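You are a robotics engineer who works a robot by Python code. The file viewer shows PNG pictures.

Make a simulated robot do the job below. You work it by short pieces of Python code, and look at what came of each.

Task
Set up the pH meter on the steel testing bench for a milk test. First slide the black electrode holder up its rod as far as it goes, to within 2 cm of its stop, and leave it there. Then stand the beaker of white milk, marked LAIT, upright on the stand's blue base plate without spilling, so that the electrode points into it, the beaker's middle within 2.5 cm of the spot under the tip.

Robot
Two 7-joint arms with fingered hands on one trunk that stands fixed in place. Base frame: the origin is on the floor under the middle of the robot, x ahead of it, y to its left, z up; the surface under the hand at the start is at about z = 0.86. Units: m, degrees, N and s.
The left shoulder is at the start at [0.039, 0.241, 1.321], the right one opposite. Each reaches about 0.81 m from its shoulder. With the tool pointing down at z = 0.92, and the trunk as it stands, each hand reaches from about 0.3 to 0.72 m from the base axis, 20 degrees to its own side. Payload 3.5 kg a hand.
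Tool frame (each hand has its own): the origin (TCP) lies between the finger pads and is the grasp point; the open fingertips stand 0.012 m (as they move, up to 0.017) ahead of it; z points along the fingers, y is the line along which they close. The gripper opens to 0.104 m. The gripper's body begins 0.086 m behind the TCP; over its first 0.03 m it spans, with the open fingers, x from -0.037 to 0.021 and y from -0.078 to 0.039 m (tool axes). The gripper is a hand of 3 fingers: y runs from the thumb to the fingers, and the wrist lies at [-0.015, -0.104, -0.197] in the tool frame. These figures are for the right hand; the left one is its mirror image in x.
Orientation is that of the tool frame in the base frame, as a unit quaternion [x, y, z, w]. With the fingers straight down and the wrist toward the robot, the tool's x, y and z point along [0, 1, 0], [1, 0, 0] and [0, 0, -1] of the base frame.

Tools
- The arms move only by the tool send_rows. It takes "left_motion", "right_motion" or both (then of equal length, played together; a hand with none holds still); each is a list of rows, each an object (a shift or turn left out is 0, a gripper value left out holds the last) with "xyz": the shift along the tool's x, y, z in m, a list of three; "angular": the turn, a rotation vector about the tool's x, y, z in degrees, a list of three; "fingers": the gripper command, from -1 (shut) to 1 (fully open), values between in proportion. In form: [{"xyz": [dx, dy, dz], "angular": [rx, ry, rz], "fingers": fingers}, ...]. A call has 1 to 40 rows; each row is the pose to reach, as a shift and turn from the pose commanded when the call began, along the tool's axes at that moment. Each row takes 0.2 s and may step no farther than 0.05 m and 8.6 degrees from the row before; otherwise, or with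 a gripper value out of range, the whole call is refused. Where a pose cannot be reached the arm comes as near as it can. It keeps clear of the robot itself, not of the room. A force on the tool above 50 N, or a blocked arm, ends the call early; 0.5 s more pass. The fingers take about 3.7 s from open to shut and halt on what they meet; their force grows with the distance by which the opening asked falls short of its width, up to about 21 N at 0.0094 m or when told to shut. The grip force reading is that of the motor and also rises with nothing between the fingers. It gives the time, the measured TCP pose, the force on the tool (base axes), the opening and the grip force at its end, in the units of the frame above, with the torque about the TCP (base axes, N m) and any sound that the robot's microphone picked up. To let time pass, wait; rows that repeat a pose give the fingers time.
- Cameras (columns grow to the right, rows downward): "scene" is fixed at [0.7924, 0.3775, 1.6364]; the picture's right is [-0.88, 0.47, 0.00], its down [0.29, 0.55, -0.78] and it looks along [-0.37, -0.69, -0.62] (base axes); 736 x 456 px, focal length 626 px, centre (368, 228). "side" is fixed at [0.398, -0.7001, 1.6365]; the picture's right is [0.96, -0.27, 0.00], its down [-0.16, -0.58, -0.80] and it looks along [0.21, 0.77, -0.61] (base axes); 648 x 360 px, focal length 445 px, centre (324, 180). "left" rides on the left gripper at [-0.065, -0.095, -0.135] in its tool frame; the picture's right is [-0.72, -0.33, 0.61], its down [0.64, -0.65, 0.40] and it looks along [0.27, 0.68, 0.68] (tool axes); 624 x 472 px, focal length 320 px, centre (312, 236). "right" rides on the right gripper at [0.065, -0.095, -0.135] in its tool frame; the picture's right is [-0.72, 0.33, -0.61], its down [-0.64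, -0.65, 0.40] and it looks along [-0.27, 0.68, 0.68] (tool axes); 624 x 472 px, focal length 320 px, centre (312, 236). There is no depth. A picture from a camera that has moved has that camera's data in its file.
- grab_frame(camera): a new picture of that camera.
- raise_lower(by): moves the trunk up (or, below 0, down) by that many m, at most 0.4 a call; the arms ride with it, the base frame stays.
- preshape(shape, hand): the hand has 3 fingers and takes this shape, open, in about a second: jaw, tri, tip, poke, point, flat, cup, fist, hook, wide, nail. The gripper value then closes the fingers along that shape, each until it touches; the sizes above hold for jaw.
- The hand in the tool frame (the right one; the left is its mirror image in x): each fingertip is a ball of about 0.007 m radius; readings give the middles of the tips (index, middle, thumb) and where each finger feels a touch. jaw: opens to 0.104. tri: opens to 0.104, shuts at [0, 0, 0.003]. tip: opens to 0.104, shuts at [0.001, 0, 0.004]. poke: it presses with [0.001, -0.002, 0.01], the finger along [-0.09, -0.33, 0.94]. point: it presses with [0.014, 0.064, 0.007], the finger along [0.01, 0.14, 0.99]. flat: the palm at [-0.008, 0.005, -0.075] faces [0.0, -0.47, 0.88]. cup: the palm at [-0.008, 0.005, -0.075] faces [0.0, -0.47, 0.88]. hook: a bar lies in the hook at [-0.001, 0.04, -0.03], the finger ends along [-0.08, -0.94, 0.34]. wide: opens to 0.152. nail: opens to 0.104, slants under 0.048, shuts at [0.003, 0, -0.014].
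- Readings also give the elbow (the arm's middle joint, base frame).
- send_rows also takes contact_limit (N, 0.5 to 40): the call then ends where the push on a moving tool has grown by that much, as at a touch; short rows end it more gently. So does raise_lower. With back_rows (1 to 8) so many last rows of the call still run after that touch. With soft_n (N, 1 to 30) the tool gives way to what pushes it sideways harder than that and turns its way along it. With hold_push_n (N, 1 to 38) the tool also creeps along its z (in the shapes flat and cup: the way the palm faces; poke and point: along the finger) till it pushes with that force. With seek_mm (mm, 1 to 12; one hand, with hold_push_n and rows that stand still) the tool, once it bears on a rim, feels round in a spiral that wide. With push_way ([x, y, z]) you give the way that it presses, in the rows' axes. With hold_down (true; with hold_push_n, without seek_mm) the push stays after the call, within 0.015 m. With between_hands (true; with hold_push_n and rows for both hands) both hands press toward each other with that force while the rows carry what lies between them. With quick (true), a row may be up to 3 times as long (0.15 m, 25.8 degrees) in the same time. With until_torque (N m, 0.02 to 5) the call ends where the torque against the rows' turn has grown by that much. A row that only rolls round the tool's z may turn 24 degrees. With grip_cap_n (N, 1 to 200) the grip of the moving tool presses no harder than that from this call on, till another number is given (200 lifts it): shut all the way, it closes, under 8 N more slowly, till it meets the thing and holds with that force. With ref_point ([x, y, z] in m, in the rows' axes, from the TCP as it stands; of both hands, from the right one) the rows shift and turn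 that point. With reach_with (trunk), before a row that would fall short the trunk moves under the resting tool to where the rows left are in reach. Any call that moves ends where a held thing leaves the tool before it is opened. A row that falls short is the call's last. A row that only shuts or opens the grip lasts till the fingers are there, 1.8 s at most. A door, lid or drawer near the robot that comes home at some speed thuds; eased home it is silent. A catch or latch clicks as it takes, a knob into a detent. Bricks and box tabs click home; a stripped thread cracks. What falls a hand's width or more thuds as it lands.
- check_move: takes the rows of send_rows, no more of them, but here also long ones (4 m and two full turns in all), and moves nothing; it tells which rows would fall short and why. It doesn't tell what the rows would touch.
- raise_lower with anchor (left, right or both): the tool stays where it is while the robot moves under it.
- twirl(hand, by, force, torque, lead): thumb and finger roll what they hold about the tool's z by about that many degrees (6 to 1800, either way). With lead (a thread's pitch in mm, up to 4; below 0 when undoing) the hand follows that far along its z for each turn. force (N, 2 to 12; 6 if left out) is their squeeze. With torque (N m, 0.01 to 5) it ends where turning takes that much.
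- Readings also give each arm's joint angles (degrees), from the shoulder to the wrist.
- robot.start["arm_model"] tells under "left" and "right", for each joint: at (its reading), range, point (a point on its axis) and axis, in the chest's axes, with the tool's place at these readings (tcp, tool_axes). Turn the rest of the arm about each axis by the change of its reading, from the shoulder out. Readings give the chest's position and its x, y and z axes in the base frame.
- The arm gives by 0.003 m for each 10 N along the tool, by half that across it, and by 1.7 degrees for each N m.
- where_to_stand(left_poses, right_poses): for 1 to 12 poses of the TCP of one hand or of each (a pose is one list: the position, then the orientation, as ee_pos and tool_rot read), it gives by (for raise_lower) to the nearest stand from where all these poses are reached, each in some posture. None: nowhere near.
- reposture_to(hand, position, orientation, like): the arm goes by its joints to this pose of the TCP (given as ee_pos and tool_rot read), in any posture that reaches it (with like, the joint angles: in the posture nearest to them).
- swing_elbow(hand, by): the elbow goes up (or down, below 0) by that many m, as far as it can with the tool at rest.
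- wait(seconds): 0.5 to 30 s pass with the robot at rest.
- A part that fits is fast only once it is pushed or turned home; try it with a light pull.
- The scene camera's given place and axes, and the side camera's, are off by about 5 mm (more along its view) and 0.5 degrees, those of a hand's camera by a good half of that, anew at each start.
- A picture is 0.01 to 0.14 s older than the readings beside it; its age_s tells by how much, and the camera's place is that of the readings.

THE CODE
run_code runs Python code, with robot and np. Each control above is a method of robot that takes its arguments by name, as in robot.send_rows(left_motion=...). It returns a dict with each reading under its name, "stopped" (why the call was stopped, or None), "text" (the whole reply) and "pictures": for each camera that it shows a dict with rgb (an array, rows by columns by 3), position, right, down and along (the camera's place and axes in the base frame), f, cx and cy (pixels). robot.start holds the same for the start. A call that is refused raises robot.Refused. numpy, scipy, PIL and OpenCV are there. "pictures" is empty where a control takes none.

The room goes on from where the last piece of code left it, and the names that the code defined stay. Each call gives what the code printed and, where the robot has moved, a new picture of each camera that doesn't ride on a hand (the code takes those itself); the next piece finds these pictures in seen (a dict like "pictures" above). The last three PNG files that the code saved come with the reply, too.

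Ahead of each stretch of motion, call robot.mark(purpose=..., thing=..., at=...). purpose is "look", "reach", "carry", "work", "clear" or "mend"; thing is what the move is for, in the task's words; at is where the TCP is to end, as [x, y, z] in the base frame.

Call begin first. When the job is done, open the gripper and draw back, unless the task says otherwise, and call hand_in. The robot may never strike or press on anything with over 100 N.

Request:
begin()

```text
The code runs in /workdir/runs/start0.
clock: 0.0
left_ee_pos: [0.4823, 0.0686, 1.3503]
left_tool_rot: [0.706, 0.708, 0.0, 0.0]
left_force: [0.9, 0.4, -0.3]
left_moment: [0.01, -0.04, 0.02]
left_gripper_width: 0.1038
left_grip_force: 0.2
left_shape: jaw
left_fingertips: [[-0.0061, 0.0579, 0.003], [0.0112, 0.0587, 0.0039], [-0.0005, -0.0589, 0.0025]]
left_joint angles: [101.1, 16.1, -55.0, 94.2, 61.2, -115.2, 62.9]
left_elbow: [0.33, 0.2999, 1.376]
right_ee_pos: [0.4728, -0.312, 1.295]
right_tool_rot: [0.706, 0.708, 0.001, 0.0]
right_force: [1.0, 0.4, 0.1]
right_moment: [-0.01, -0.03, 0.02]
right_gripper_width: 0.1035
right_grip_force: 0.1
right_shape: jaw
right_fingertips: [[0.0059, 0.0578, 0.0026], [-0.0119, 0.0591, 0.0037], [-0.0006, -0.0593, 0.0022]]
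right_joint angles: [76.0, 51.1, -30.2, 109.8, 63.8, -110.5, 36.8]
right_elbow: [0.2398, -0.4675, 1.2854]
trunk travel left (down, up): [-0.416, 0.338]
chest position: [0.0183, 0.0006, 1.3224]
chest axes: [[0.9986, 0.0004, -0.0535], [-0.0004, 1.0, 0.0], [0.0535, 0.0, 0.9986]]
at 0 s; pictures: scene, side
```

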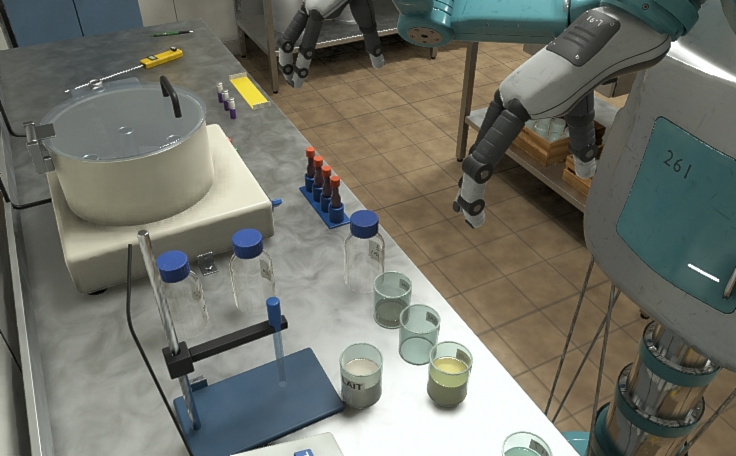

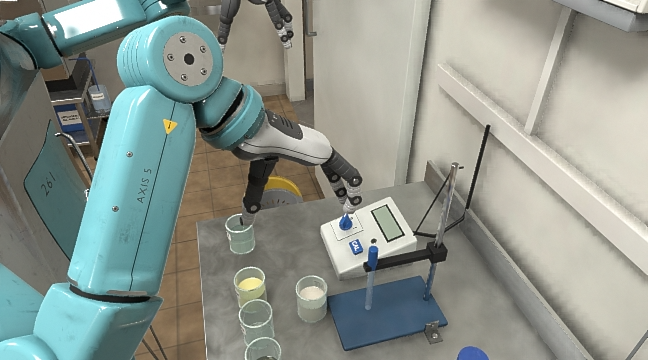

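```python
from PIL import Image
import json
print(robot.start.keys())
print(robot.start['arm_model'])
P={}
for c in ['scene','side','left','right']:
    r=robot.grab_frame(camera=c)
    p=r['pictures'][c]; P[c]=p
    print(c,{k:(v if k!='rgb' else v.shape) for k,v in p.items()})
def up(p,name,box=None,s=3):
    im=Image.fromarray(np.asarray(p['rgb']).astype('uint8'))
    if box: im=im.crop(box)
    im=im.resize((int(im.width*s),int(im.height*s)),Image.LANCZOS); im.save(name)
up(P['scene'],'a.png',(100,200,500,456),3)
up(P['side'],'b.png',(210,110,520,360),4)
up(P['left'],'c.png',None,2)
```

```text
dict_keys(['stopped', 'text', 'clock', 'left_ee_pos', 'left_tool_rot', 'left_force', 'left_moment', 'left_gripper_width', 'left_grip_force', 'left_shape', 'left_fingertips', 'left_joint angles', 'left_elbow', 'right_ee_pos', 'right_tool_rot', 'right_force', 'right_moment', 'right_gripper_width', 'right_grip_force', 'right_shape', 'right_fingertips', 'right_joint angles', 'right_elbow', 'trunk travel left (down, up)', 'chest position', 'chest axes', 'pictures', 'arm_model'])
{'left': {'at': [101.07, 16.06, -55.02, 94.2, 61.21, -115.17, 62.87], 'range': [[-66.0, 170.0], [-23.0, 147.0], [-147.0, 147.0], [2.0, 144.0], [-164.0, 164.0], [-115.0, 115.0], [-172.0, 172.0]], 'point': [[0.02, 0.1735, 0.0], [0.02, 0.2405, 0.0], [0.1053, 0.2655, 0.0167], [0.3077, 0.3013, 0.0731], [0.3388, 0.2358, 0.1323], [0.3469, 0.0833, 0.2442], [0.3823, 0.0834, 0.2021]], 'axis': [[0.0, -1.0, 0.0], [-0.192, 0.0, 0.9814], [-0.9431, -0.2766, -0.1845], [0.3129, -0.5509, -0.7737], [-0.043, 0.8055, -0.591], [-0.6808, -0.4566, -0.5728], [-0.6436, -0.0007, 0.7654]], 'slides': [False, False, False, False, False, False, False], 'tcp': [0.4617, 0.0684, 0.0528], 'tool_axes': [[-0.001, 1.0, 0.0001], [0.9986, 0.001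, 0.0533], [0.0533, 0.0001, -0.9986]]}, 'right': {'at': [76.0, 51.1, -30.24, 109.8, 63.79, -110.52, 36.76], 'range': [[-66.0, 170.0], [-23.0, 147.0], [-147.0, 147.0], [2.0, 144.0], [-164.0, 164.0], [-115.0, 115.0], [-172.0, 172.0]], 'point': [[0.02, -0.1735, 0.0], [0.02, -0.2405, 0.0], [0.0751, -0.3109, -0.0137], [0.2207, -0.4661, -0.0245], [0.2739, -0.4341, 0.0456], [0.3398, -0.3279, 0.1877], [0.3752, -0.3278, 0.1456]], 'axis': [[0.0, -1.0, 0.0], [-0.2419, 0.0, -0.9703], [0.6093, -0.7782, -0.1519], [-0.5305, -0.5425, 0.6513], [0.3481, 0.5612, 0.7509], [0.4591, -0.8004, 0.3854], [0.6435, 0.0005, -0.7655]], 'slides': [False, False, False, False, False, False, False], 'tcp': [0.4546, -0.3127, -0.0037], 'tool_axes': [[-0.0012, 1.0, -0.0003], [0.9986, 0.0012, 0.0532], [0.0532, -0.0003, -0.9986]]}}
scene {'position': array([0.7924, 0.3775, 1.6364]), 'right': array([-0.8829,  0.4695,  0.    ]), 'down': array([ 0.2914,  0.5481, -0.784 ]), 'along': array([-0.3681, -0.6923, -0.6207]), 'f': 626.4, 'cx': 368.0, 'cy': 228.0, 'age_s': 0.079, 'rgb': (456, 736, 3)}
side {'position': array([ 0.398 , -0.7001,  1.6365]), 'right': array([ 0.9628, -0.2702,  0.    ]), 'down': array([-0.1637, -0.5835, -0.7955]), 'along': array([ 0.2149,  0.7659, -0.606 ]), 'f': 445.4, 'cx': 324.0, 'cy': 180.0, 'age_s': 0.098, 'rgb': (360, 648, 3)}
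left {'position': array([0.3881, 0.0045, 1.4846]), 'right': array([-0.3239, -0.7191, -0.6148]), 'down': array([-0.6538,  0.6398, -0.404 ]), 'along': array([ 0.6839,  0.2711, -0.6773]), 'f': 320.0, 'cx': 312.0, 'cy': 236.0, 'age_s': 0.035, 'rgb': (472, 624, 3)}
right {'position': array([ 0.3787, -0.2472,  1.4298]), 'right': array([ 0.3272, -0.7191,  0.6131]), 'down': array([-0.6521, -0.6414, -0.4042]), 'along': array([ 0.6839, -0.2676, -0.6787]), 'f': 320.0, 'cx': 312.0, 'cy': 236.0, 'age_s': 0.053, 'rgb': (472, 624, 3)}
at 0 s; pictures: a.png, b.png, c.png
```

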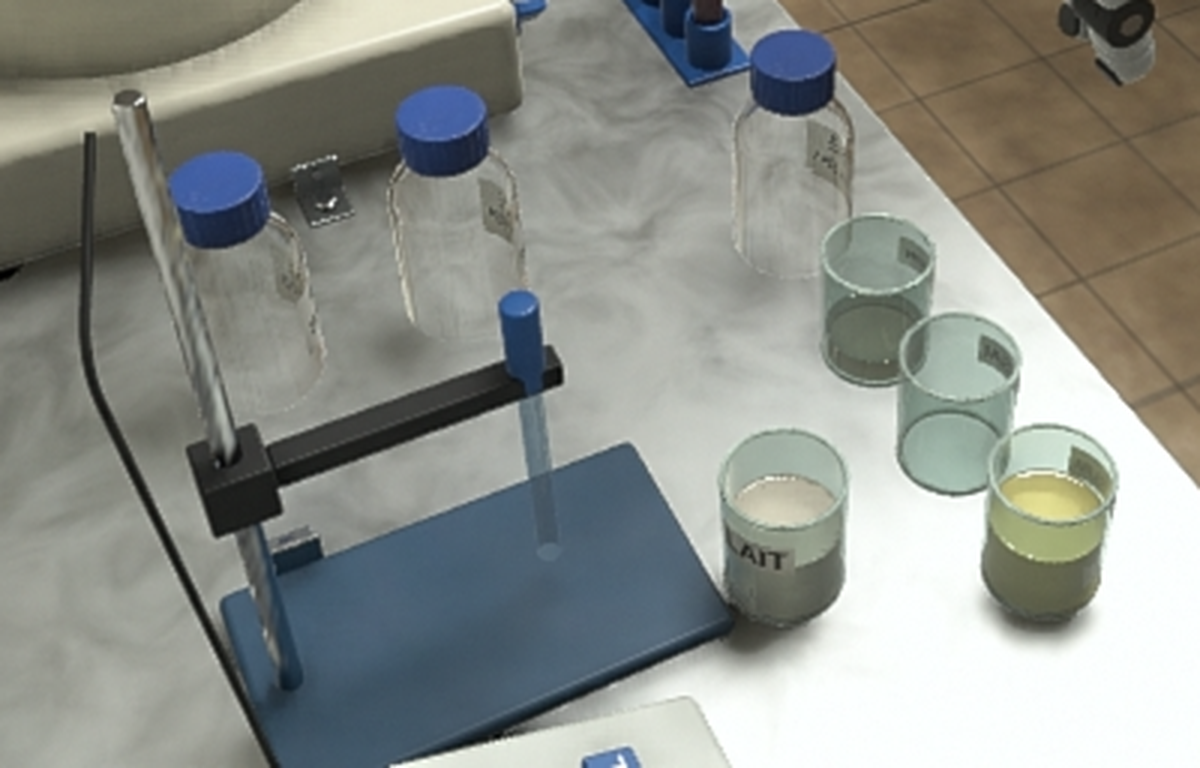

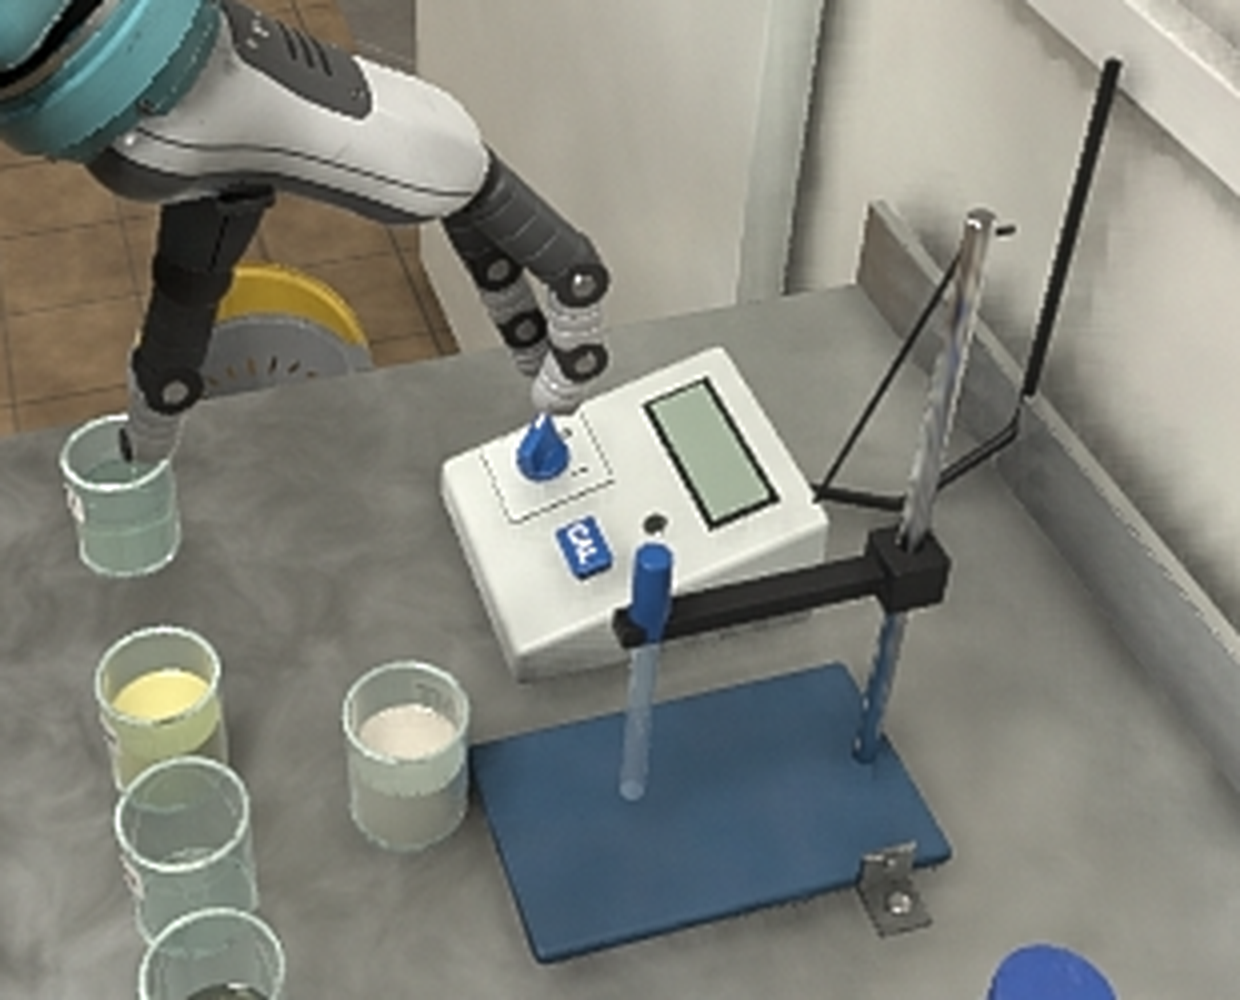

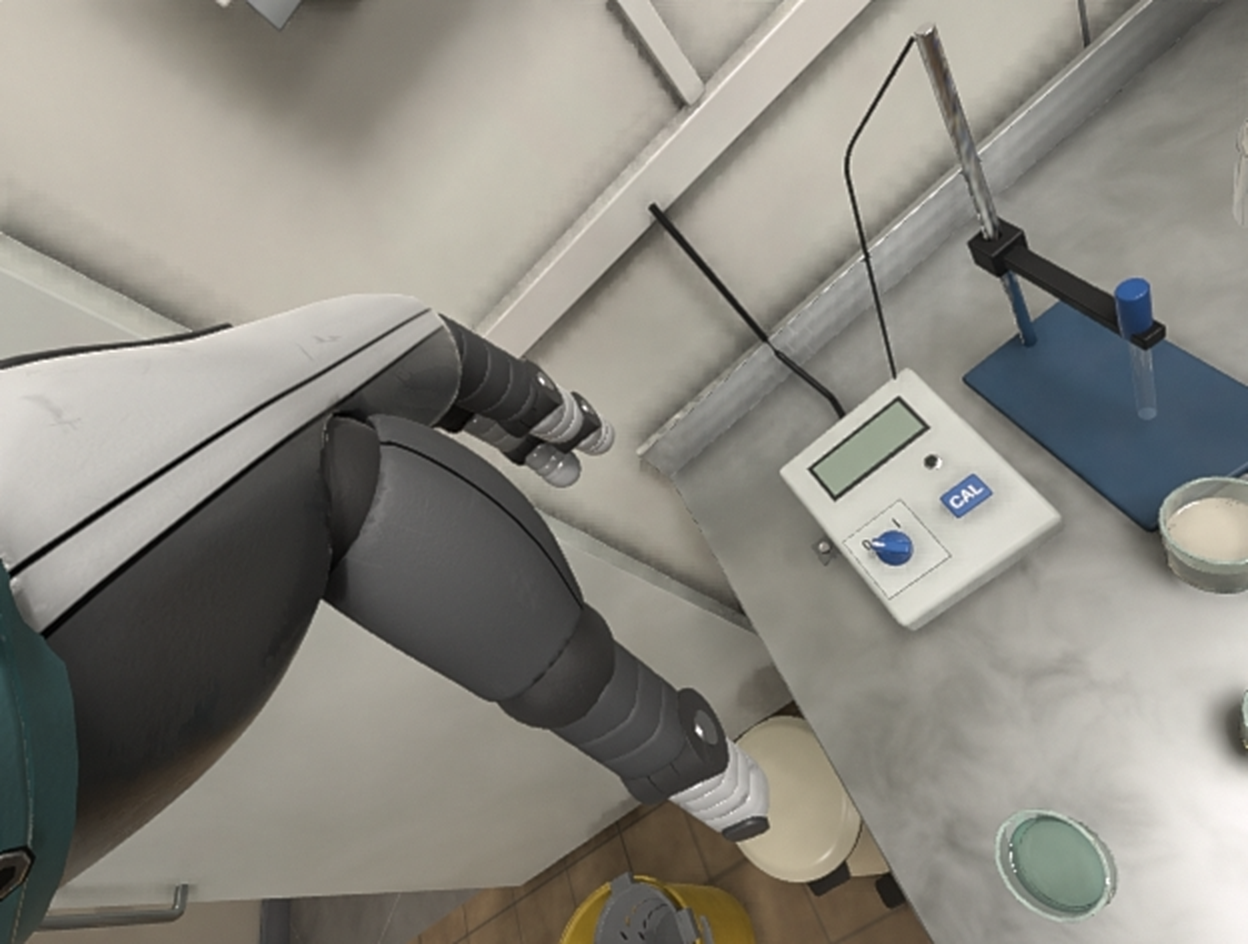

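```python
up(P['right'],'d.png',None,2)
def ray(p,u,v):
    d=np.array(p['along'])+np.array(p['right'])*(u-p['cx'])/p['f']+np.array(p['down'])*(v-p['cy'])/p['f']
    return np.array(p['position']),d/np.linalg.norm(d)
def proj(p,X):
    d=np.array(X)-np.array(p['position']); z=d@np.array(p['along'])
    return np.array([p['cx']+p['f']*(d@np.array(p['right']))/z,p['cy']+p['f']*(d@np.array(p['down']))/z])
def tri(obs):
    A=np.zeros((3,3));b=np.zeros(3)
    for p,u,v in obs:
        o,d=ray(p,u,v);M=np.eye(3)-np.outer(d,d);A+=M;b+=M@o
    X=np.linalg.solve(A,b)
    return X,[np.round(proj(p,X)-[u,v],1) for p,u,v in obs]
def onz(p,u,v,z):
    o,d=ray(p,u,v);return o+d*(z-o[2])/d[2]
A=lambda u,v:(P['scene'],100+u/3,200+v/3)
B=lambda u,v:(P['side'],210+u/4,110+v/4)
C=lambda u,v:(P['left'],u/2,v/2)
np.set_printoptions(precision=4,suppress=True)
pts={'rodtop':[A(128,98),B(981,217),C(925,32)],
'captop':[A(518,302),B(654,555),C(1133,290)],
'tip':[A(548,552),B(632,792),C(1147,412)],
'rodbase':[A(291,683),B(865,757),C(1028,341)],
'blocktop':[A(226,453),B(908,546),C(992,236)],
'plate_nl':[A(735,620),B(470,748),C(1150,527)],
'plate_nr':[A(630,441),B(540,955)],
'plate_fr':[A(220,600),B(951,850)],
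'plate_fl':[B(840,662),C(964,377)],
'milkrim':[A(784,478),B(406,713)],
'milksurf':[A(784,515),B(407,748)],
'yellowrim':[A(1053,473),B(160,675)],
'emptyrim':[A(960,358),B(183,812)],
'rim4':[A(879,252),B(212,968)],
'armend':[A(555,360),B(622,620),C(1152,333)],
}
for k,o in pts.items(): print(k,*tri(o))
```

```text
rodtop [ 0.7614 -0.1899  1.2212] [array([-0.9,  0.5]), array([-0.2, -0.8]), array([ 1.4, -0.1])]
captop [ 0.6323 -0.1893  1.0615] [array([-1.4, -0.2]), array([-0.1, -0.5]), array([1.1, 1.1])]
tip [ 0.634  -0.1895  0.8924] [array([-1.4, -0.6]), array([ 0.5, -0.6]), array([1.1, 1.8])]
rodbase [ 0.7643 -0.1892  0.8749] [array([-1.7, -0.6]), array([ 0.4, -0.8]), array([1.2, 1.5])]
blocktop [ 0.7626 -0.1897  1.0332] [array([-0.5,  0.4]), array([ 0.7, -1.2]), array([1.9, 0.7])]
plate_nl [ 0.5665 -0.1265  0.8721] [array([-2.7, -1. ]), array([-0.1, -0.4]), array([0.6, 2.5])]
plate_nr [ 0.564  -0.2509  0.8713] [array([-0.8,  0. ]), array([-0.7, -0. ])]
plate_fr [ 0.7801 -0.2519  0.8715] [array([-0.2, -0.1]), array([-0.1,  0. ])]
plate_fl [ 0.7793 -0.1284  0.8754] [array([ 0.5, -0.4]), array([0.6, 0.5])]
milkrim [ 0.5271 -0.1442  0.9336] [array([-0.8,  0.1]), array([-0.6, -0.1])]
milksurf [ 0.5273 -0.1441  0.9063] [array([-0.8,  0.1]), array([-0.6, -0.1])]
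yellowrim [ 0.413  -0.0866  0.9334] [array([-1.3,  0.3]), array([-0.9, -0.2])]
emptyrim [ 0.4121 -0.1714  0.933 ] [array([-0.9,  0.2]), array([-0.7, -0.2])]
rim4 [ 0.4116 -0.2562  0.9359] [array([-1.1,  0.2]), array([-1. , -0.2])]
armend [ 0.6204 -0.1882  1.0218] [array([-2.2, -0.9]), array([ 0. , -0.6]), array([1. , 2.3])]
at 0 s; pictures: d.png
```

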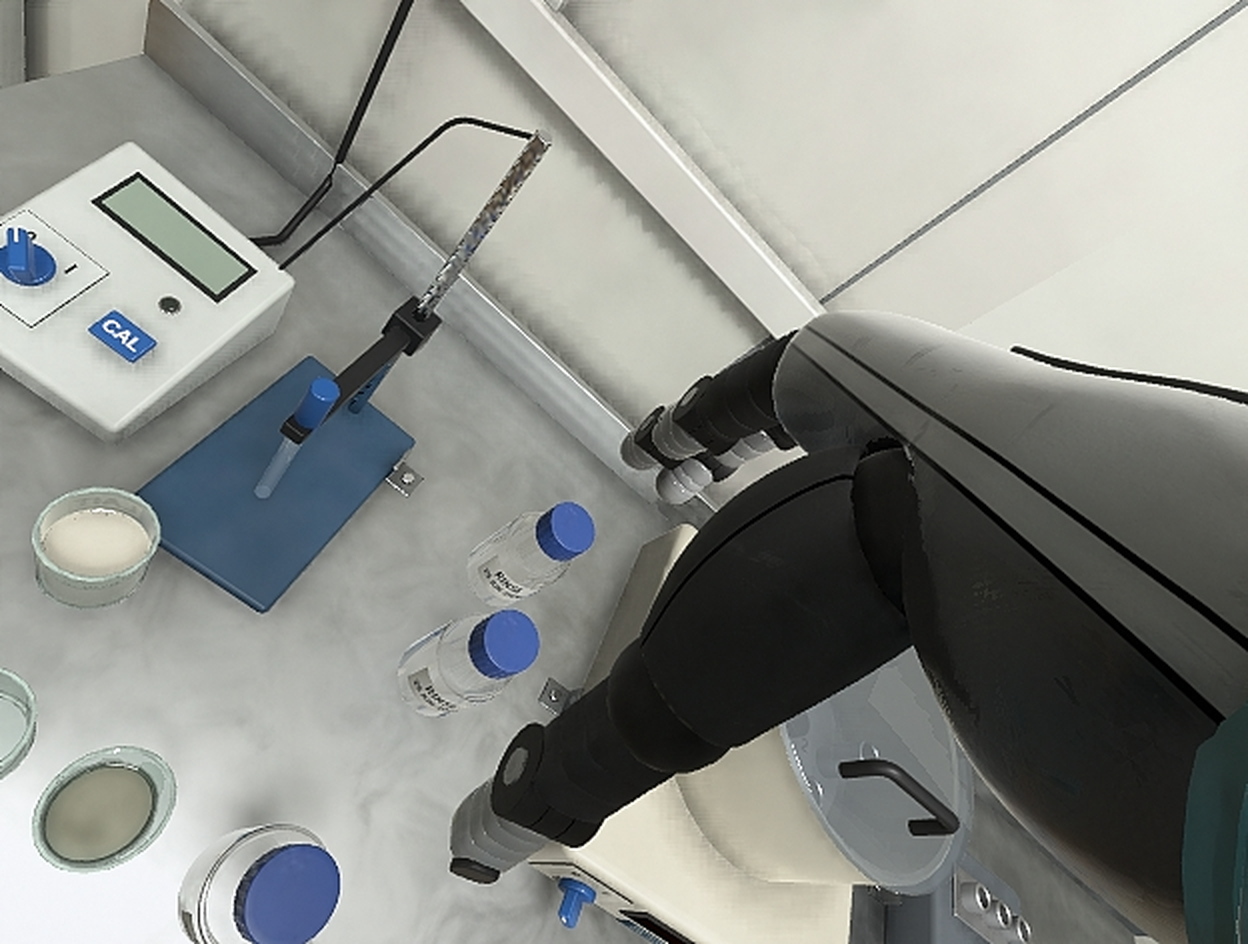

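```python
def avg(c,n=6):
    ps=[robot.grab_frame(camera=c)['pictures'][c] for i in range(n)]
    p=dict(ps[-1]); p['rgb']=np.mean([q['rgb'].astype(float) for q in ps],0); return p
for c in P: P[c]=avg(c)
up(P['scene'],'a.png',(130,280,330,440),6)
up(P['side'],'b.png',(340,220,470,330),9)
up(P['right'],'c.png',(110,130,240,260),8)
```

```text
at 0 s; pictures: a.png, b.png, c.png
```

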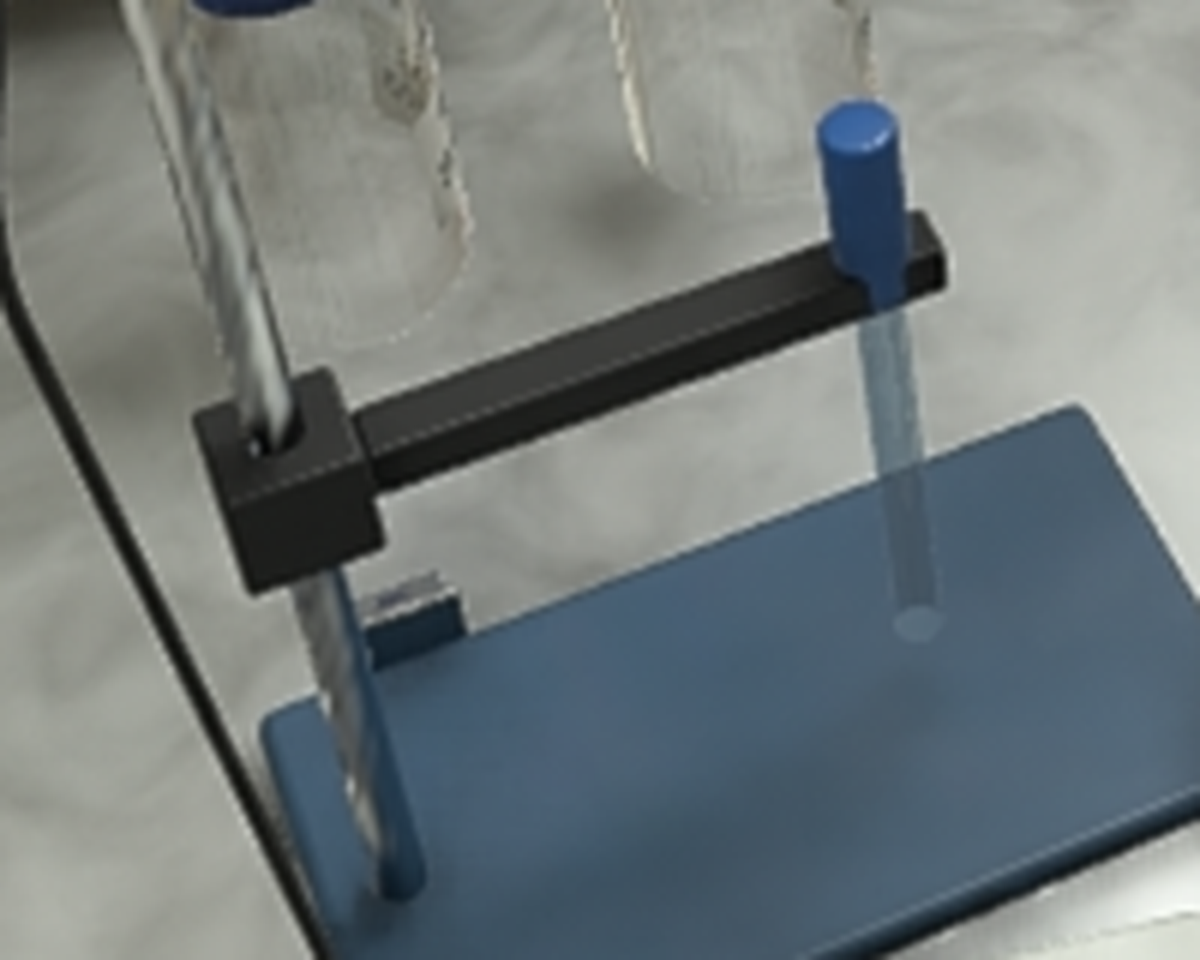

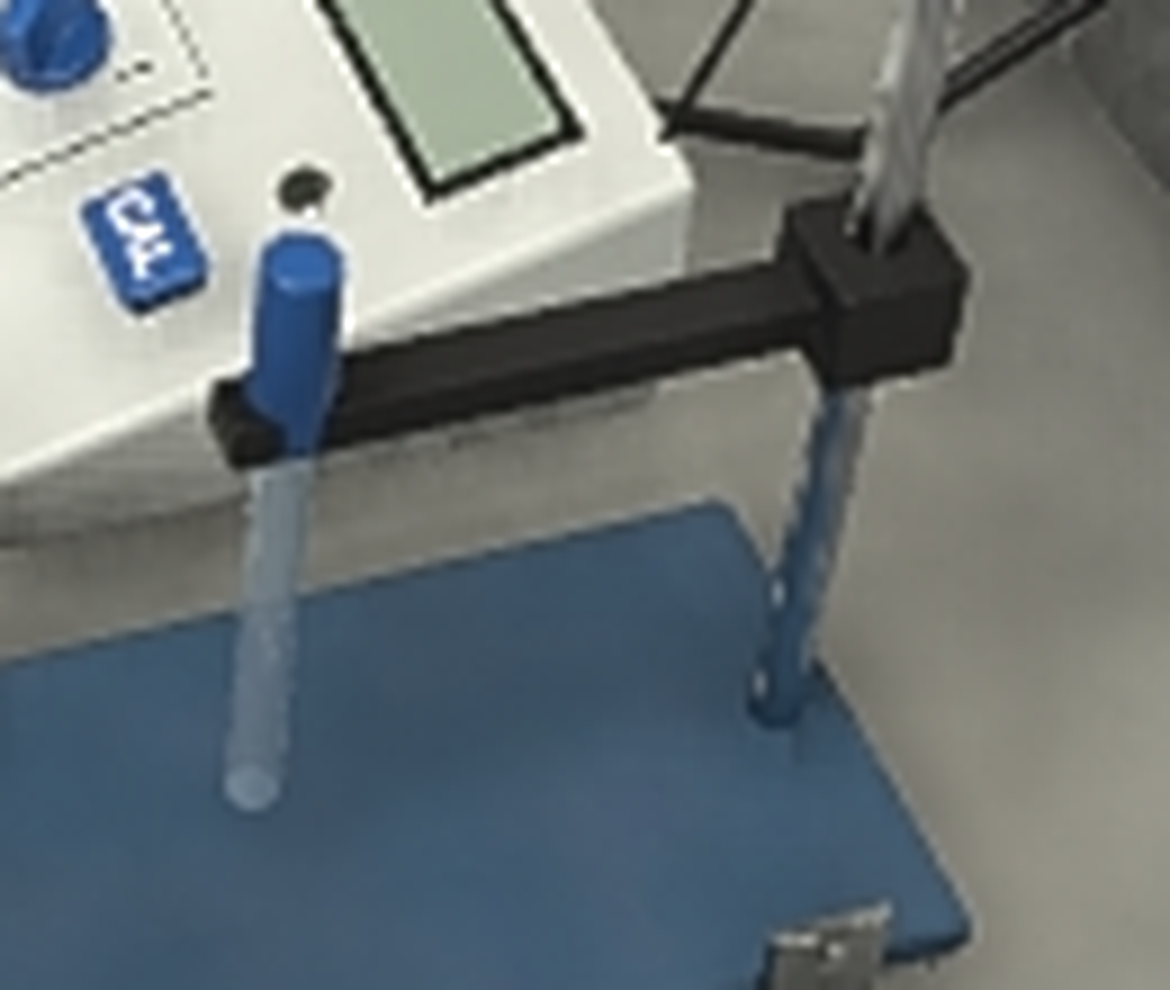

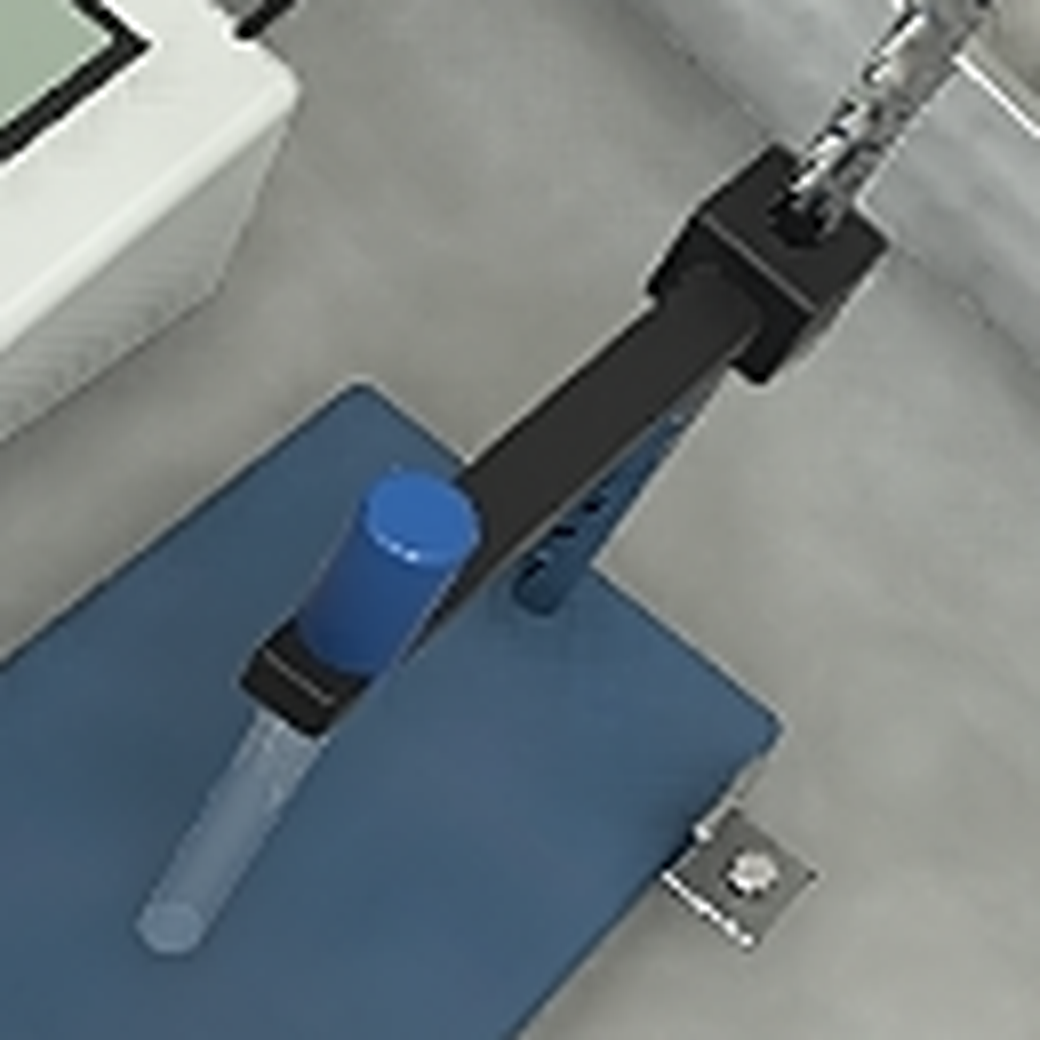

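```python
A2=lambda u,v:(P['scene'],130+u/6,280+v/6)
B2=lambda u,v:(P['side'],340+u/9,220+v/9)
D2=lambda u,v:(P['right'],110+u/8,130+v/8)
D=lambda u,v:(P['right'],u/2,v/2)
pts={'rodtop':[A(128,98),B(981,217),C(925,32),D(541,137)],
'captop':[A2(858,127),B2(300,260),C(1133,290),D2(421,515)],
'tip':[A2(918,624),B2(251,787),C(1147,412),D2(170,927)],
'blk_nl':[A2(365,462),B2(785,208),D2(698,215)],
'blk_nr':[A2(327,366),B2(843,302),D2(810,312)],
'blk_fr':[A2(192,413),B2(970,272),D2(888,240)],
'blk_fl':[A2(224,507),D2(778,143)],
'blk_nr_bot':[B2(828,392),D2(760,386)],
'blk_nl_bot':[A2(384,545),D2(647,290)],
'arm_nl':[A2(943,252),B2(214,383),D2(265,650)],
'arm_nr':[A2(922,208),B2(238,432),D2(332,702)],
'arm_nl_b':[A2(946,287),D2(240,685)],
'arm_nr_b':[B2(235,468),D2(312,738)],
'plate_nl':[A(735,620),B(470,748),C(1150,527)],
'plate_nr':[A2(1078,400),B(540,955),D(263,610)],
'plate_fr':[A2(258,718),B2(972,930),D2(783,720)],
'plate_fl':[B2(722,497),C(964,377),D2(360,380)],
'milkrim':[A(784,478),B(406,713),D(96,534)],
'bottle1':[A(217,180),D(571,527)],
'bottle2':[A(442,113),D(510,640)],
'bottle3':[A(793,55),D(292,892)],
'meter_nr':[B(517,655),C(1060,518),D(108,433)],
'meter_fr':[B(826,518),C(908,370),D(293,281)],
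'meter_fl':[B(720,348),C(781,470),D(131,143)],
'meter_nl':[B(442,462),C(910,625)],
'cable_top':[A(90,133),B(1014,230),C(913,38)],
'water':[B(118,455),C(1057,865)],
}
X={}
for k,o in pts.items():
    X[k],e=tri(o); print(k,X[k],*e)
# beaker radius
for nm,f,pp in [('scene',A,[(719,478),(849,478)]),('side',B,[(343,713),(469,713)])]:
    q=[onz(*f(*p),0.9336) for p in pp]; print(nm,np.linalg.norm(q[0]-q[1]))
up(P['scene'],'a.png',(320,330,410,420),10)
up(P['side'],'b.png',(280,260,350,330),12)
up(P['right'],'c.png',(0,230,100,320),10)
```

```text
rodtop [ 0.7608 -0.1881  1.2205] [0.2 1.8] [-1.1 -1. ] [0.6 1.7] [3.7 0.3]
captop [ 0.6314 -0.188   1.0606] [-0.6  0.1] [-0.7 -0.7] [0.9 2.5] [ 3.2 -0.4]
tip [ 0.6323 -0.188   0.8922] [-0.2 -0.3] [-0.4 -0.4] [1.2 3. ] [ 3.6 -1.3]
blk_nl [ 0.7472 -0.1742  1.0284] [0.3 1. ] [-1.1 -0.1] [ 1.9 -0. ]
blk_nr [ 0.7468 -0.2022  1.0291] [0.8 1.3] [-0.9 -0.3] [2.2 0.1]
blk_fr [ 0.7754 -0.2023  1.0298] [0.5 1.2] [-1.  -0.3] [1.9 0.1]
blk_fl [ 0.7743 -0.1733  1.0308] [1.7 0.9] [ 1.5 -0.3]
blk_nr_bot [ 0.7514 -0.1992  0.995 ] [-0.4  0.5] [ 0.3 -0.7]
blk_nl_bot [ 0.7461 -0.1734  1.0024] [1.7 0.8] [ 1.6 -0.3]
arm_nl [ 0.6174 -0.1807  1.0203] [-0.   0.8] [-1.2 -0.3] [ 2. -0.]
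arm_nr [ 0.6171 -0.1944  1.021 ] [-0.2  1. ] [-1.5 -0.5] [2.4 0.2]
arm_nl_b [ 0.6158 -0.18    1.0094] [1.5 0.5] [ 1.7 -0.3]
arm_nr_b [ 0.6201 -0.1912  1.0025] [-0.8  0.7] [ 0.7 -1.2]
plate_nl [ 0.5665 -0.1265  0.8721] [-2.7 -1. ] [-0.1 -0.4] [0.6 2.5]
plate_nr [ 0.5626 -0.2498  0.8704] [0.6 0.9] [-1.6 -0.1] [ 2.9 -0.8]
plate_fr [ 0.7796 -0.2513  0.8696] [0.8 1.2] [-0.9 -0.4] [1.9 0.2]
plate_fl [ 0.7782 -0.126   0.8738] [-0.7 -0.4] [0.1 2. ] [ 3.1 -0.3]
milkrim [ 0.5253 -0.1425  0.9326] [0.9 0.9] [-1.7 -0.2] [ 4.6 -1.1]
bottle1 [ 0.7169 -0.3962  1.0031] [1.4 1. ] [ 1.5 -0.4]
bottle2 [ 0.5976 -0.3958  1.0025] [1.  0.6] [ 1.3 -0.4]
bottle3 [ 0.4088 -0.3548  1.0021] [0.6 0.1] [ 1.1 -0.6]
meter_nr [ 0.6031 -0.0845  0.8876] [-0.9 -0.5] [1.3 3.5] [ 6.3 -1.6]
meter_fr [ 0.7785 -0.0848  0.9434] [-0.9  0. ] [0.1 1.8] [ 3.1 -0.6]
meter_fl [0.7791 0.067  0.9447] [-0.7 -0.5] [0.4 2.2] [4.6 0.2]
meter_nl [0.6029 0.0621 0.897 ] [-0.1  0. ] [-0.1 -0.1]
cable_top [ 0.7775 -0.1904  1.212 ] [-1.8 -0.1] [-0.4 -0.8] [1.5 0.7]
water [0.4142 0.077  0.9368] [-0.1  0. ] [-0.2 -0.2]
scene 0.0619266755295192
side 0.06219013553444073
at 0 s; pictures: a.png, b.png, c.png
```

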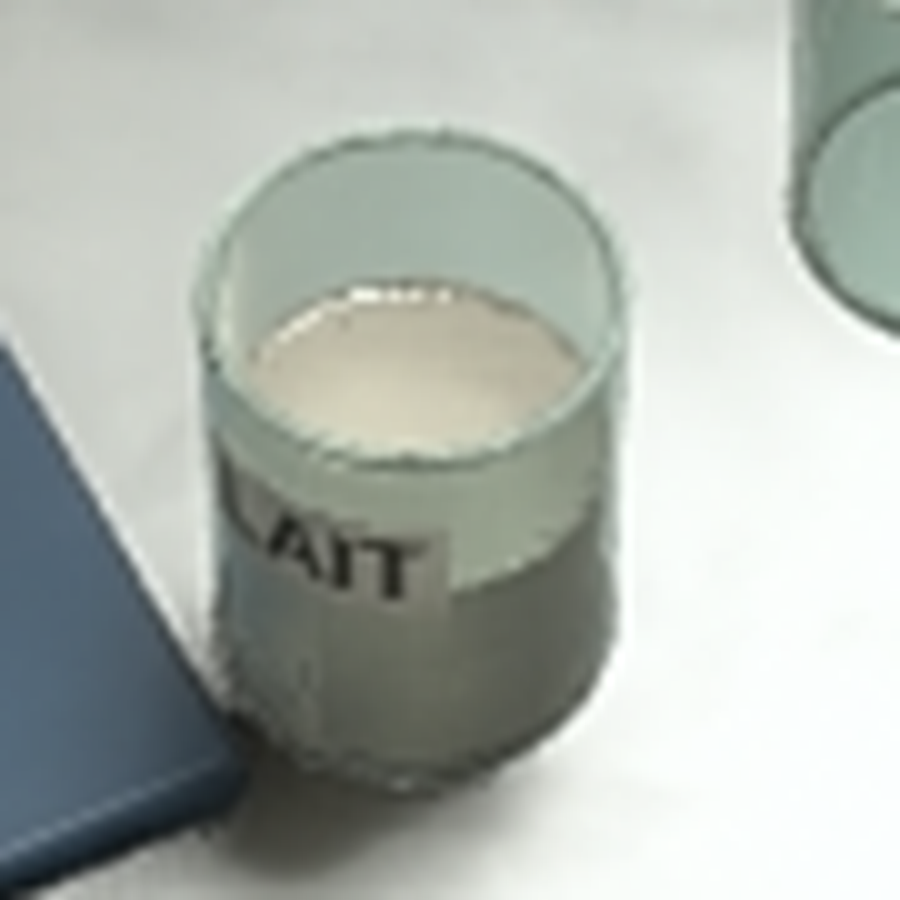

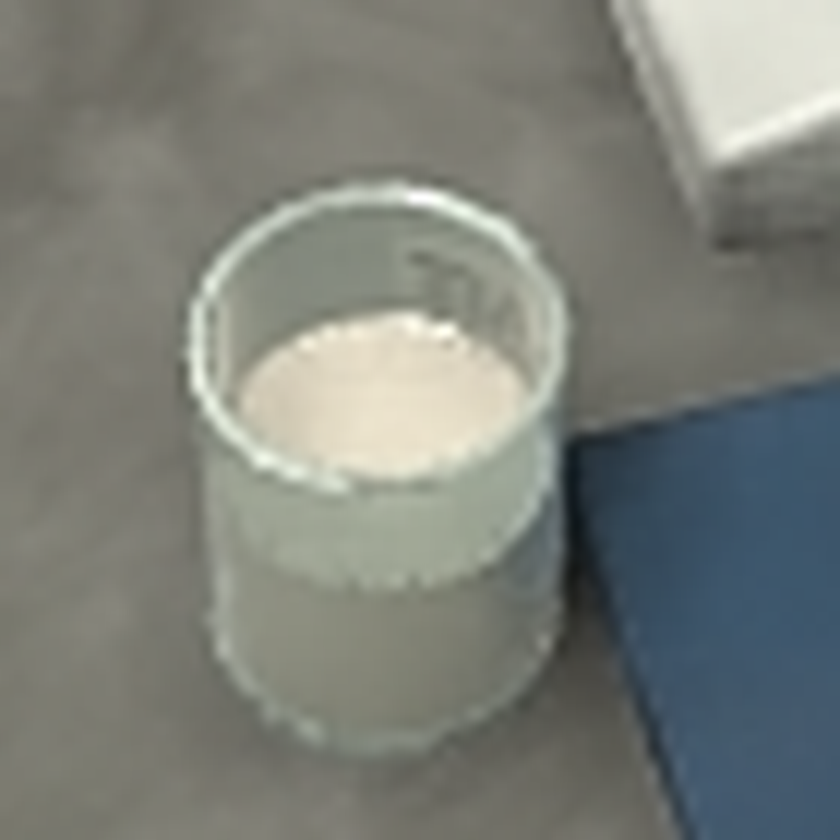

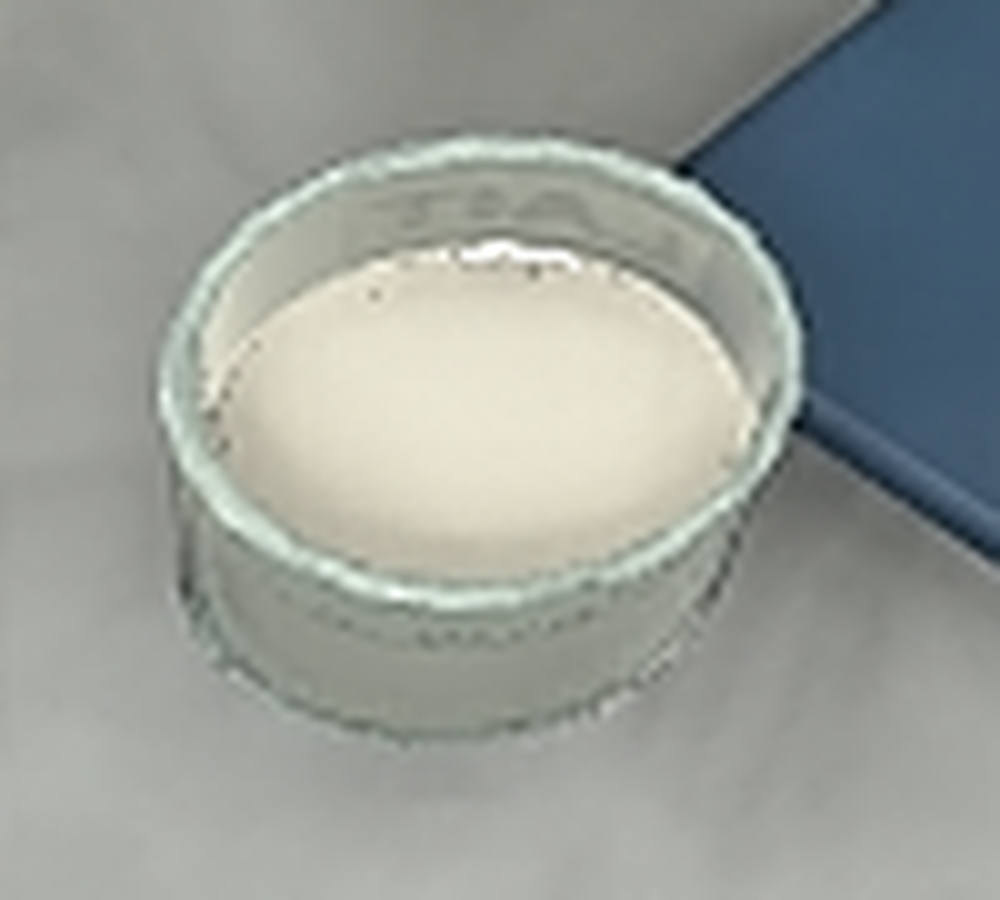

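```python
from scipy.spatial.transform import Rotation as Ro, Slerp
def ori(yaw,pitch,roll=0):
    # tool z: heading yaw, pitched down by pitch; tool x up-ish, tool y to the right
    R0=np.array([[0,0,1],[0,-1,0],[1,0,0]],float).T
    return Ro.from_euler('z',yaw,degrees=True)*Ro.from_euler('y',pitch,degrees=True)*Ro.from_matrix(R0)*Ro.from_euler('z',roll,degrees=True)
def pose(p,R): return [float(x) for x in list(p)+list(R.as_quat())]
for x,yaw,pit in [(0.761,0,40),(0.761,0,50),(0.761,15,45),(0.72,0,60),(0.70,0,65),(0.70,10,65),(0.70,20,65),(0.68,0,75)]:
    R=ori(yaw,pit)
    r=robot.where_to_stand(right_poses=[pose([x,-0.188,z],R) for z in (1.012,1.1,1.19)])
    print(x,yaw,pit,{k:v for k,v in r.items() if k!='pictures'})
```

```text
0.761 0 40 {'stopped': None, 'text': 'by: None', 'by': None}
0.761 0 50 {'stopped': None, 'text': 'by: None', 'by': None}
0.761 15 45 {'stopped': None, 'text': 'by: -0.2', 'by': -0.2}
0.72 0 60 {'stopped': None, 'text': 'by: None', 'by': None}
0.7 0 65 {'stopped': None, 'text': 'by: None', 'by': None}
0.7 10 65 {'stopped': None, 'text': 'by: None', 'by': None}
0.7 20 65 {'stopped': None, 'text': 'by: -0.2', 'by': -0.2}
0.68 0 75 {'stopped': None, 'text': 'by: None', 'by': None}
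at 0 s; pictures: scene, side
```

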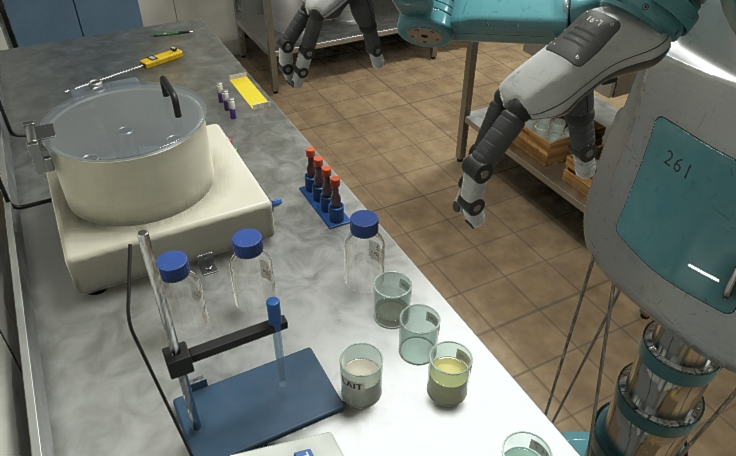

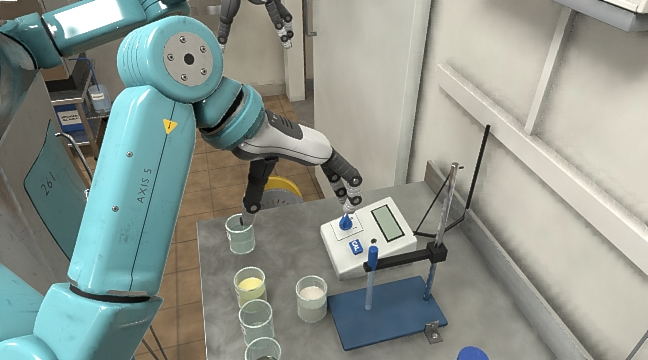

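```python
from scipy.optimize import least_squares
AM=robot.start['arm_model']
S=robot.start
def fk(h,q,cp,ca):
    m=AM[h];R=np.eye(3);t=np.zeros(3);J=[]
    for i in range(7):
        p=np.array(m['point'][i]);a=np.array(m['axis'][i]);a=a/np.linalg.norm(a)
        J.append(R@p+t)
        Ri=Ro.from_rotvec(a*np.radians(q[i]-m['at'][i])).as_matrix()
        t=R@(p-Ri@p)+t;R=R@Ri
    Cm=np.array(ca).T;cp=np.array(cp)
    return cp+Cm@(R@np.array(m['tcp'])+t),Ro.from_matrix(Cm@R@np.array(m['tool_axes']).T),[cp+Cm@j for j in J]
p,R,J=fk('right',S['right_joint angles'],S['chest position'],S['chest axes']);print(p,R.as_quat(),J)
def ik(h,p,R,q0,cp,ca,w=1e-4):
    lo,hi=np.array(AM[h]['range']).T
    def f(q):
        a,b,_=fk(h,q,cp,ca)
        return np.r_[a-p,0.2*(b*R.inv()).as_rotvec(),w*np.radians(q-np.array(q0))]
    s=least_squares(f,np.clip(q0,lo+.1,hi-.1),bounds=(lo,hi))
    return s.x,np.linalg.norm(s.fun[:3]),np.degrees(np.linalg.norm(s.fun[3:6])/0.2)
for x in (0.761,0.73,0.70,0.68,0.66):
  for yaw in (0,10,20,30):
    out=[]
    for pit in (10,20,30,40,50,60,70):
        R=ori(yaw,pit)
        r=robot.where_to_stand(right_poses=[pose([x,-0.188,z],R) for z in (1.012,1.17)])
        out.append(r['by'])
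    print(x,yaw,out)
```

```text
[ 0.4722 -0.3119  1.2946] [ 0.7067  0.7075  0.0004 -0.0001] [array([ 0.0383, -0.1729,  1.3213]), array([ 0.0384, -0.2399,  1.3213]), array([ 0.0927, -0.3103,  1.3047]), array([ 0.2376, -0.4654,  1.2861]), array([ 0.2944, -0.4334,  1.3533]), array([ 0.3677, -0.3273,  1.4918]), array([ 0.4008, -0.3271,  1.4479])]
0.761 0 [-0.3, -0.3, -0.3, None, None, None, None]
0.761 10 [-0.3, -0.3, -0.3, -0.3, None, None, None]
0.761 20 [-0.2, -0.2, -0.2, -0.3, -0.2, None, None]
0.761 30 [-0.2, -0.2, -0.2, -0.3, -0.3, None, None]
0.73 0 [-0.3, -0.3, -0.3, -0.3, None, None, None]
0.73 10 [-0.2, -0.2, -0.2, -0.2, -0.3, None, None]
0.73 20 [-0.2, -0.2, -0.2, -0.2, -0.2, -0.2, None]
0.73 30 [-0.2, -0.2, -0.2, -0.2, -0.2, -0.2, None]
0.7 0 [-0.2, -0.2, -0.2, -0.2, -0.2, None, None]
0.7 10 [-0.2, -0.2, -0.2, -0.2, -0.2, -0.2, None]
0.7 20 [-0.1, -0.1, -0.1, -0.1, -0.2, -0.2, None]
0.7 30 [-0.1, -0.1, -0.1, -0.1, -0.2, -0.2, -0.2]
0.68 0 [-0.2, -0.2, -0.2, -0.2, -0.2, -0.2, None]
0.68 10 [-0.1, -0.1, -0.1, -0.1, -0.2, -0.2, None]
0.68 20 [-0.1, -0.1, -0.1, -0.1, -0.1, -0.2, -0.2]
0.68 30 [-0.1, -0.1, -0.1, -0.1, -0.1, -0.2, -0.2]
0.66 0 [-0.1, -0.1, -0.1, -0.2, -0.2, -0.2, None]
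0.66 10 [-0.1, -0.1, -0.1, -0.1, -0.1, -0.2, -0.2]
0.66 20 [-0.1, -0.1, -0.1, -0.1, -0.1, -0.1, -0.2]
0.66 30 [-0.1, -0.1, -0.1, -0.1, -0.1, -0.1, -0.2]
at 0 s; pictures: scene, side
```

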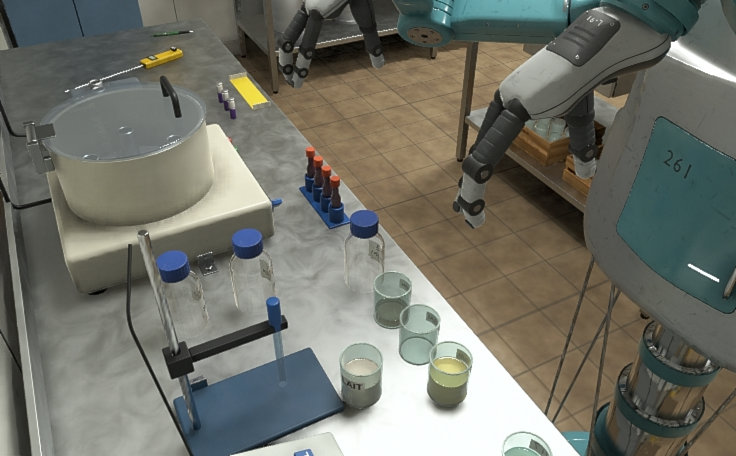

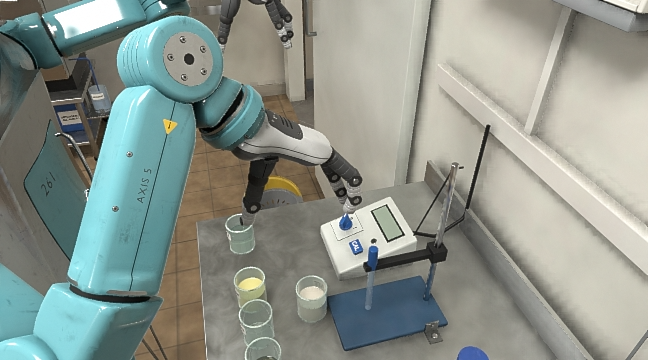

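```python
print(ori(50,0,90).as_matrix().T)
cp,ca=S['chest position'],S['chest axes']
for x in (0.72,0.71,0.70,0.69):
    out=[]
    for yaw in (35,40,45,50,55,60,70):
        R=ori(yaw,0,90)
        r=robot.where_to_stand(right_poses=[pose([x,-0.188,z],R) for z in (1.012,1.19)])
        out.append(r['by'])
    print(x,out)
for yaw in (0,15,30,45,60):
    out=[]
    for pit in (40,50,60):
        R=ori(yaw,pit)
        r=robot.where_to_stand(right_poses=[pose(p,R) for p in ([0.526,-0.143,0.91],[0.632,-0.188,0.92])])
        out.append(r['by'])
    print('beaker',yaw,out)
# table edge, centrifuge
print(onz(P['scene'],545,415,0.86),onz(P['scene'],300,140,0.86),onz(P['side'],203,340,0.86))
up(P['scene'],'a.png',(430,0,700,250),4)
up(P['side'],'b.png',(180,60,400,240),5)
```

```text
[[ 0.766  -0.6428  0.    ]
 [ 0.     -0.     -1.    ]
 [ 0.6428  0.766   0.    ]]
0.72 [-0.2, -0.2, -0.3, -0.3, -0.3, None, None]
0.71 [-0.2, -0.2, -0.2, -0.3, -0.3, -0.3, None]
0.7 [-0.2, -0.2, -0.2, -0.2, -0.3, -0.3, None]
0.69 [-0.2, -0.2, -0.2, -0.2, -0.2, -0.3, None]
beaker 0 [-0.2, -0.3, -0.3]
beaker 15 [-0.1, -0.1, -0.2]
beaker 30 [-0.1, -0.1, -0.1]
beaker 45 [-0.1, -0.1, -0.1]
beaker 60 [-0.1, -0.1, -0.1]
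[0.3104 0.0178 0.86  ] [ 0.3161 -0.8699  0.86  ] [ 0.3062 -0.1518  0.86  ]
at 0 s; pictures: scene, side, a.png, b.png
```

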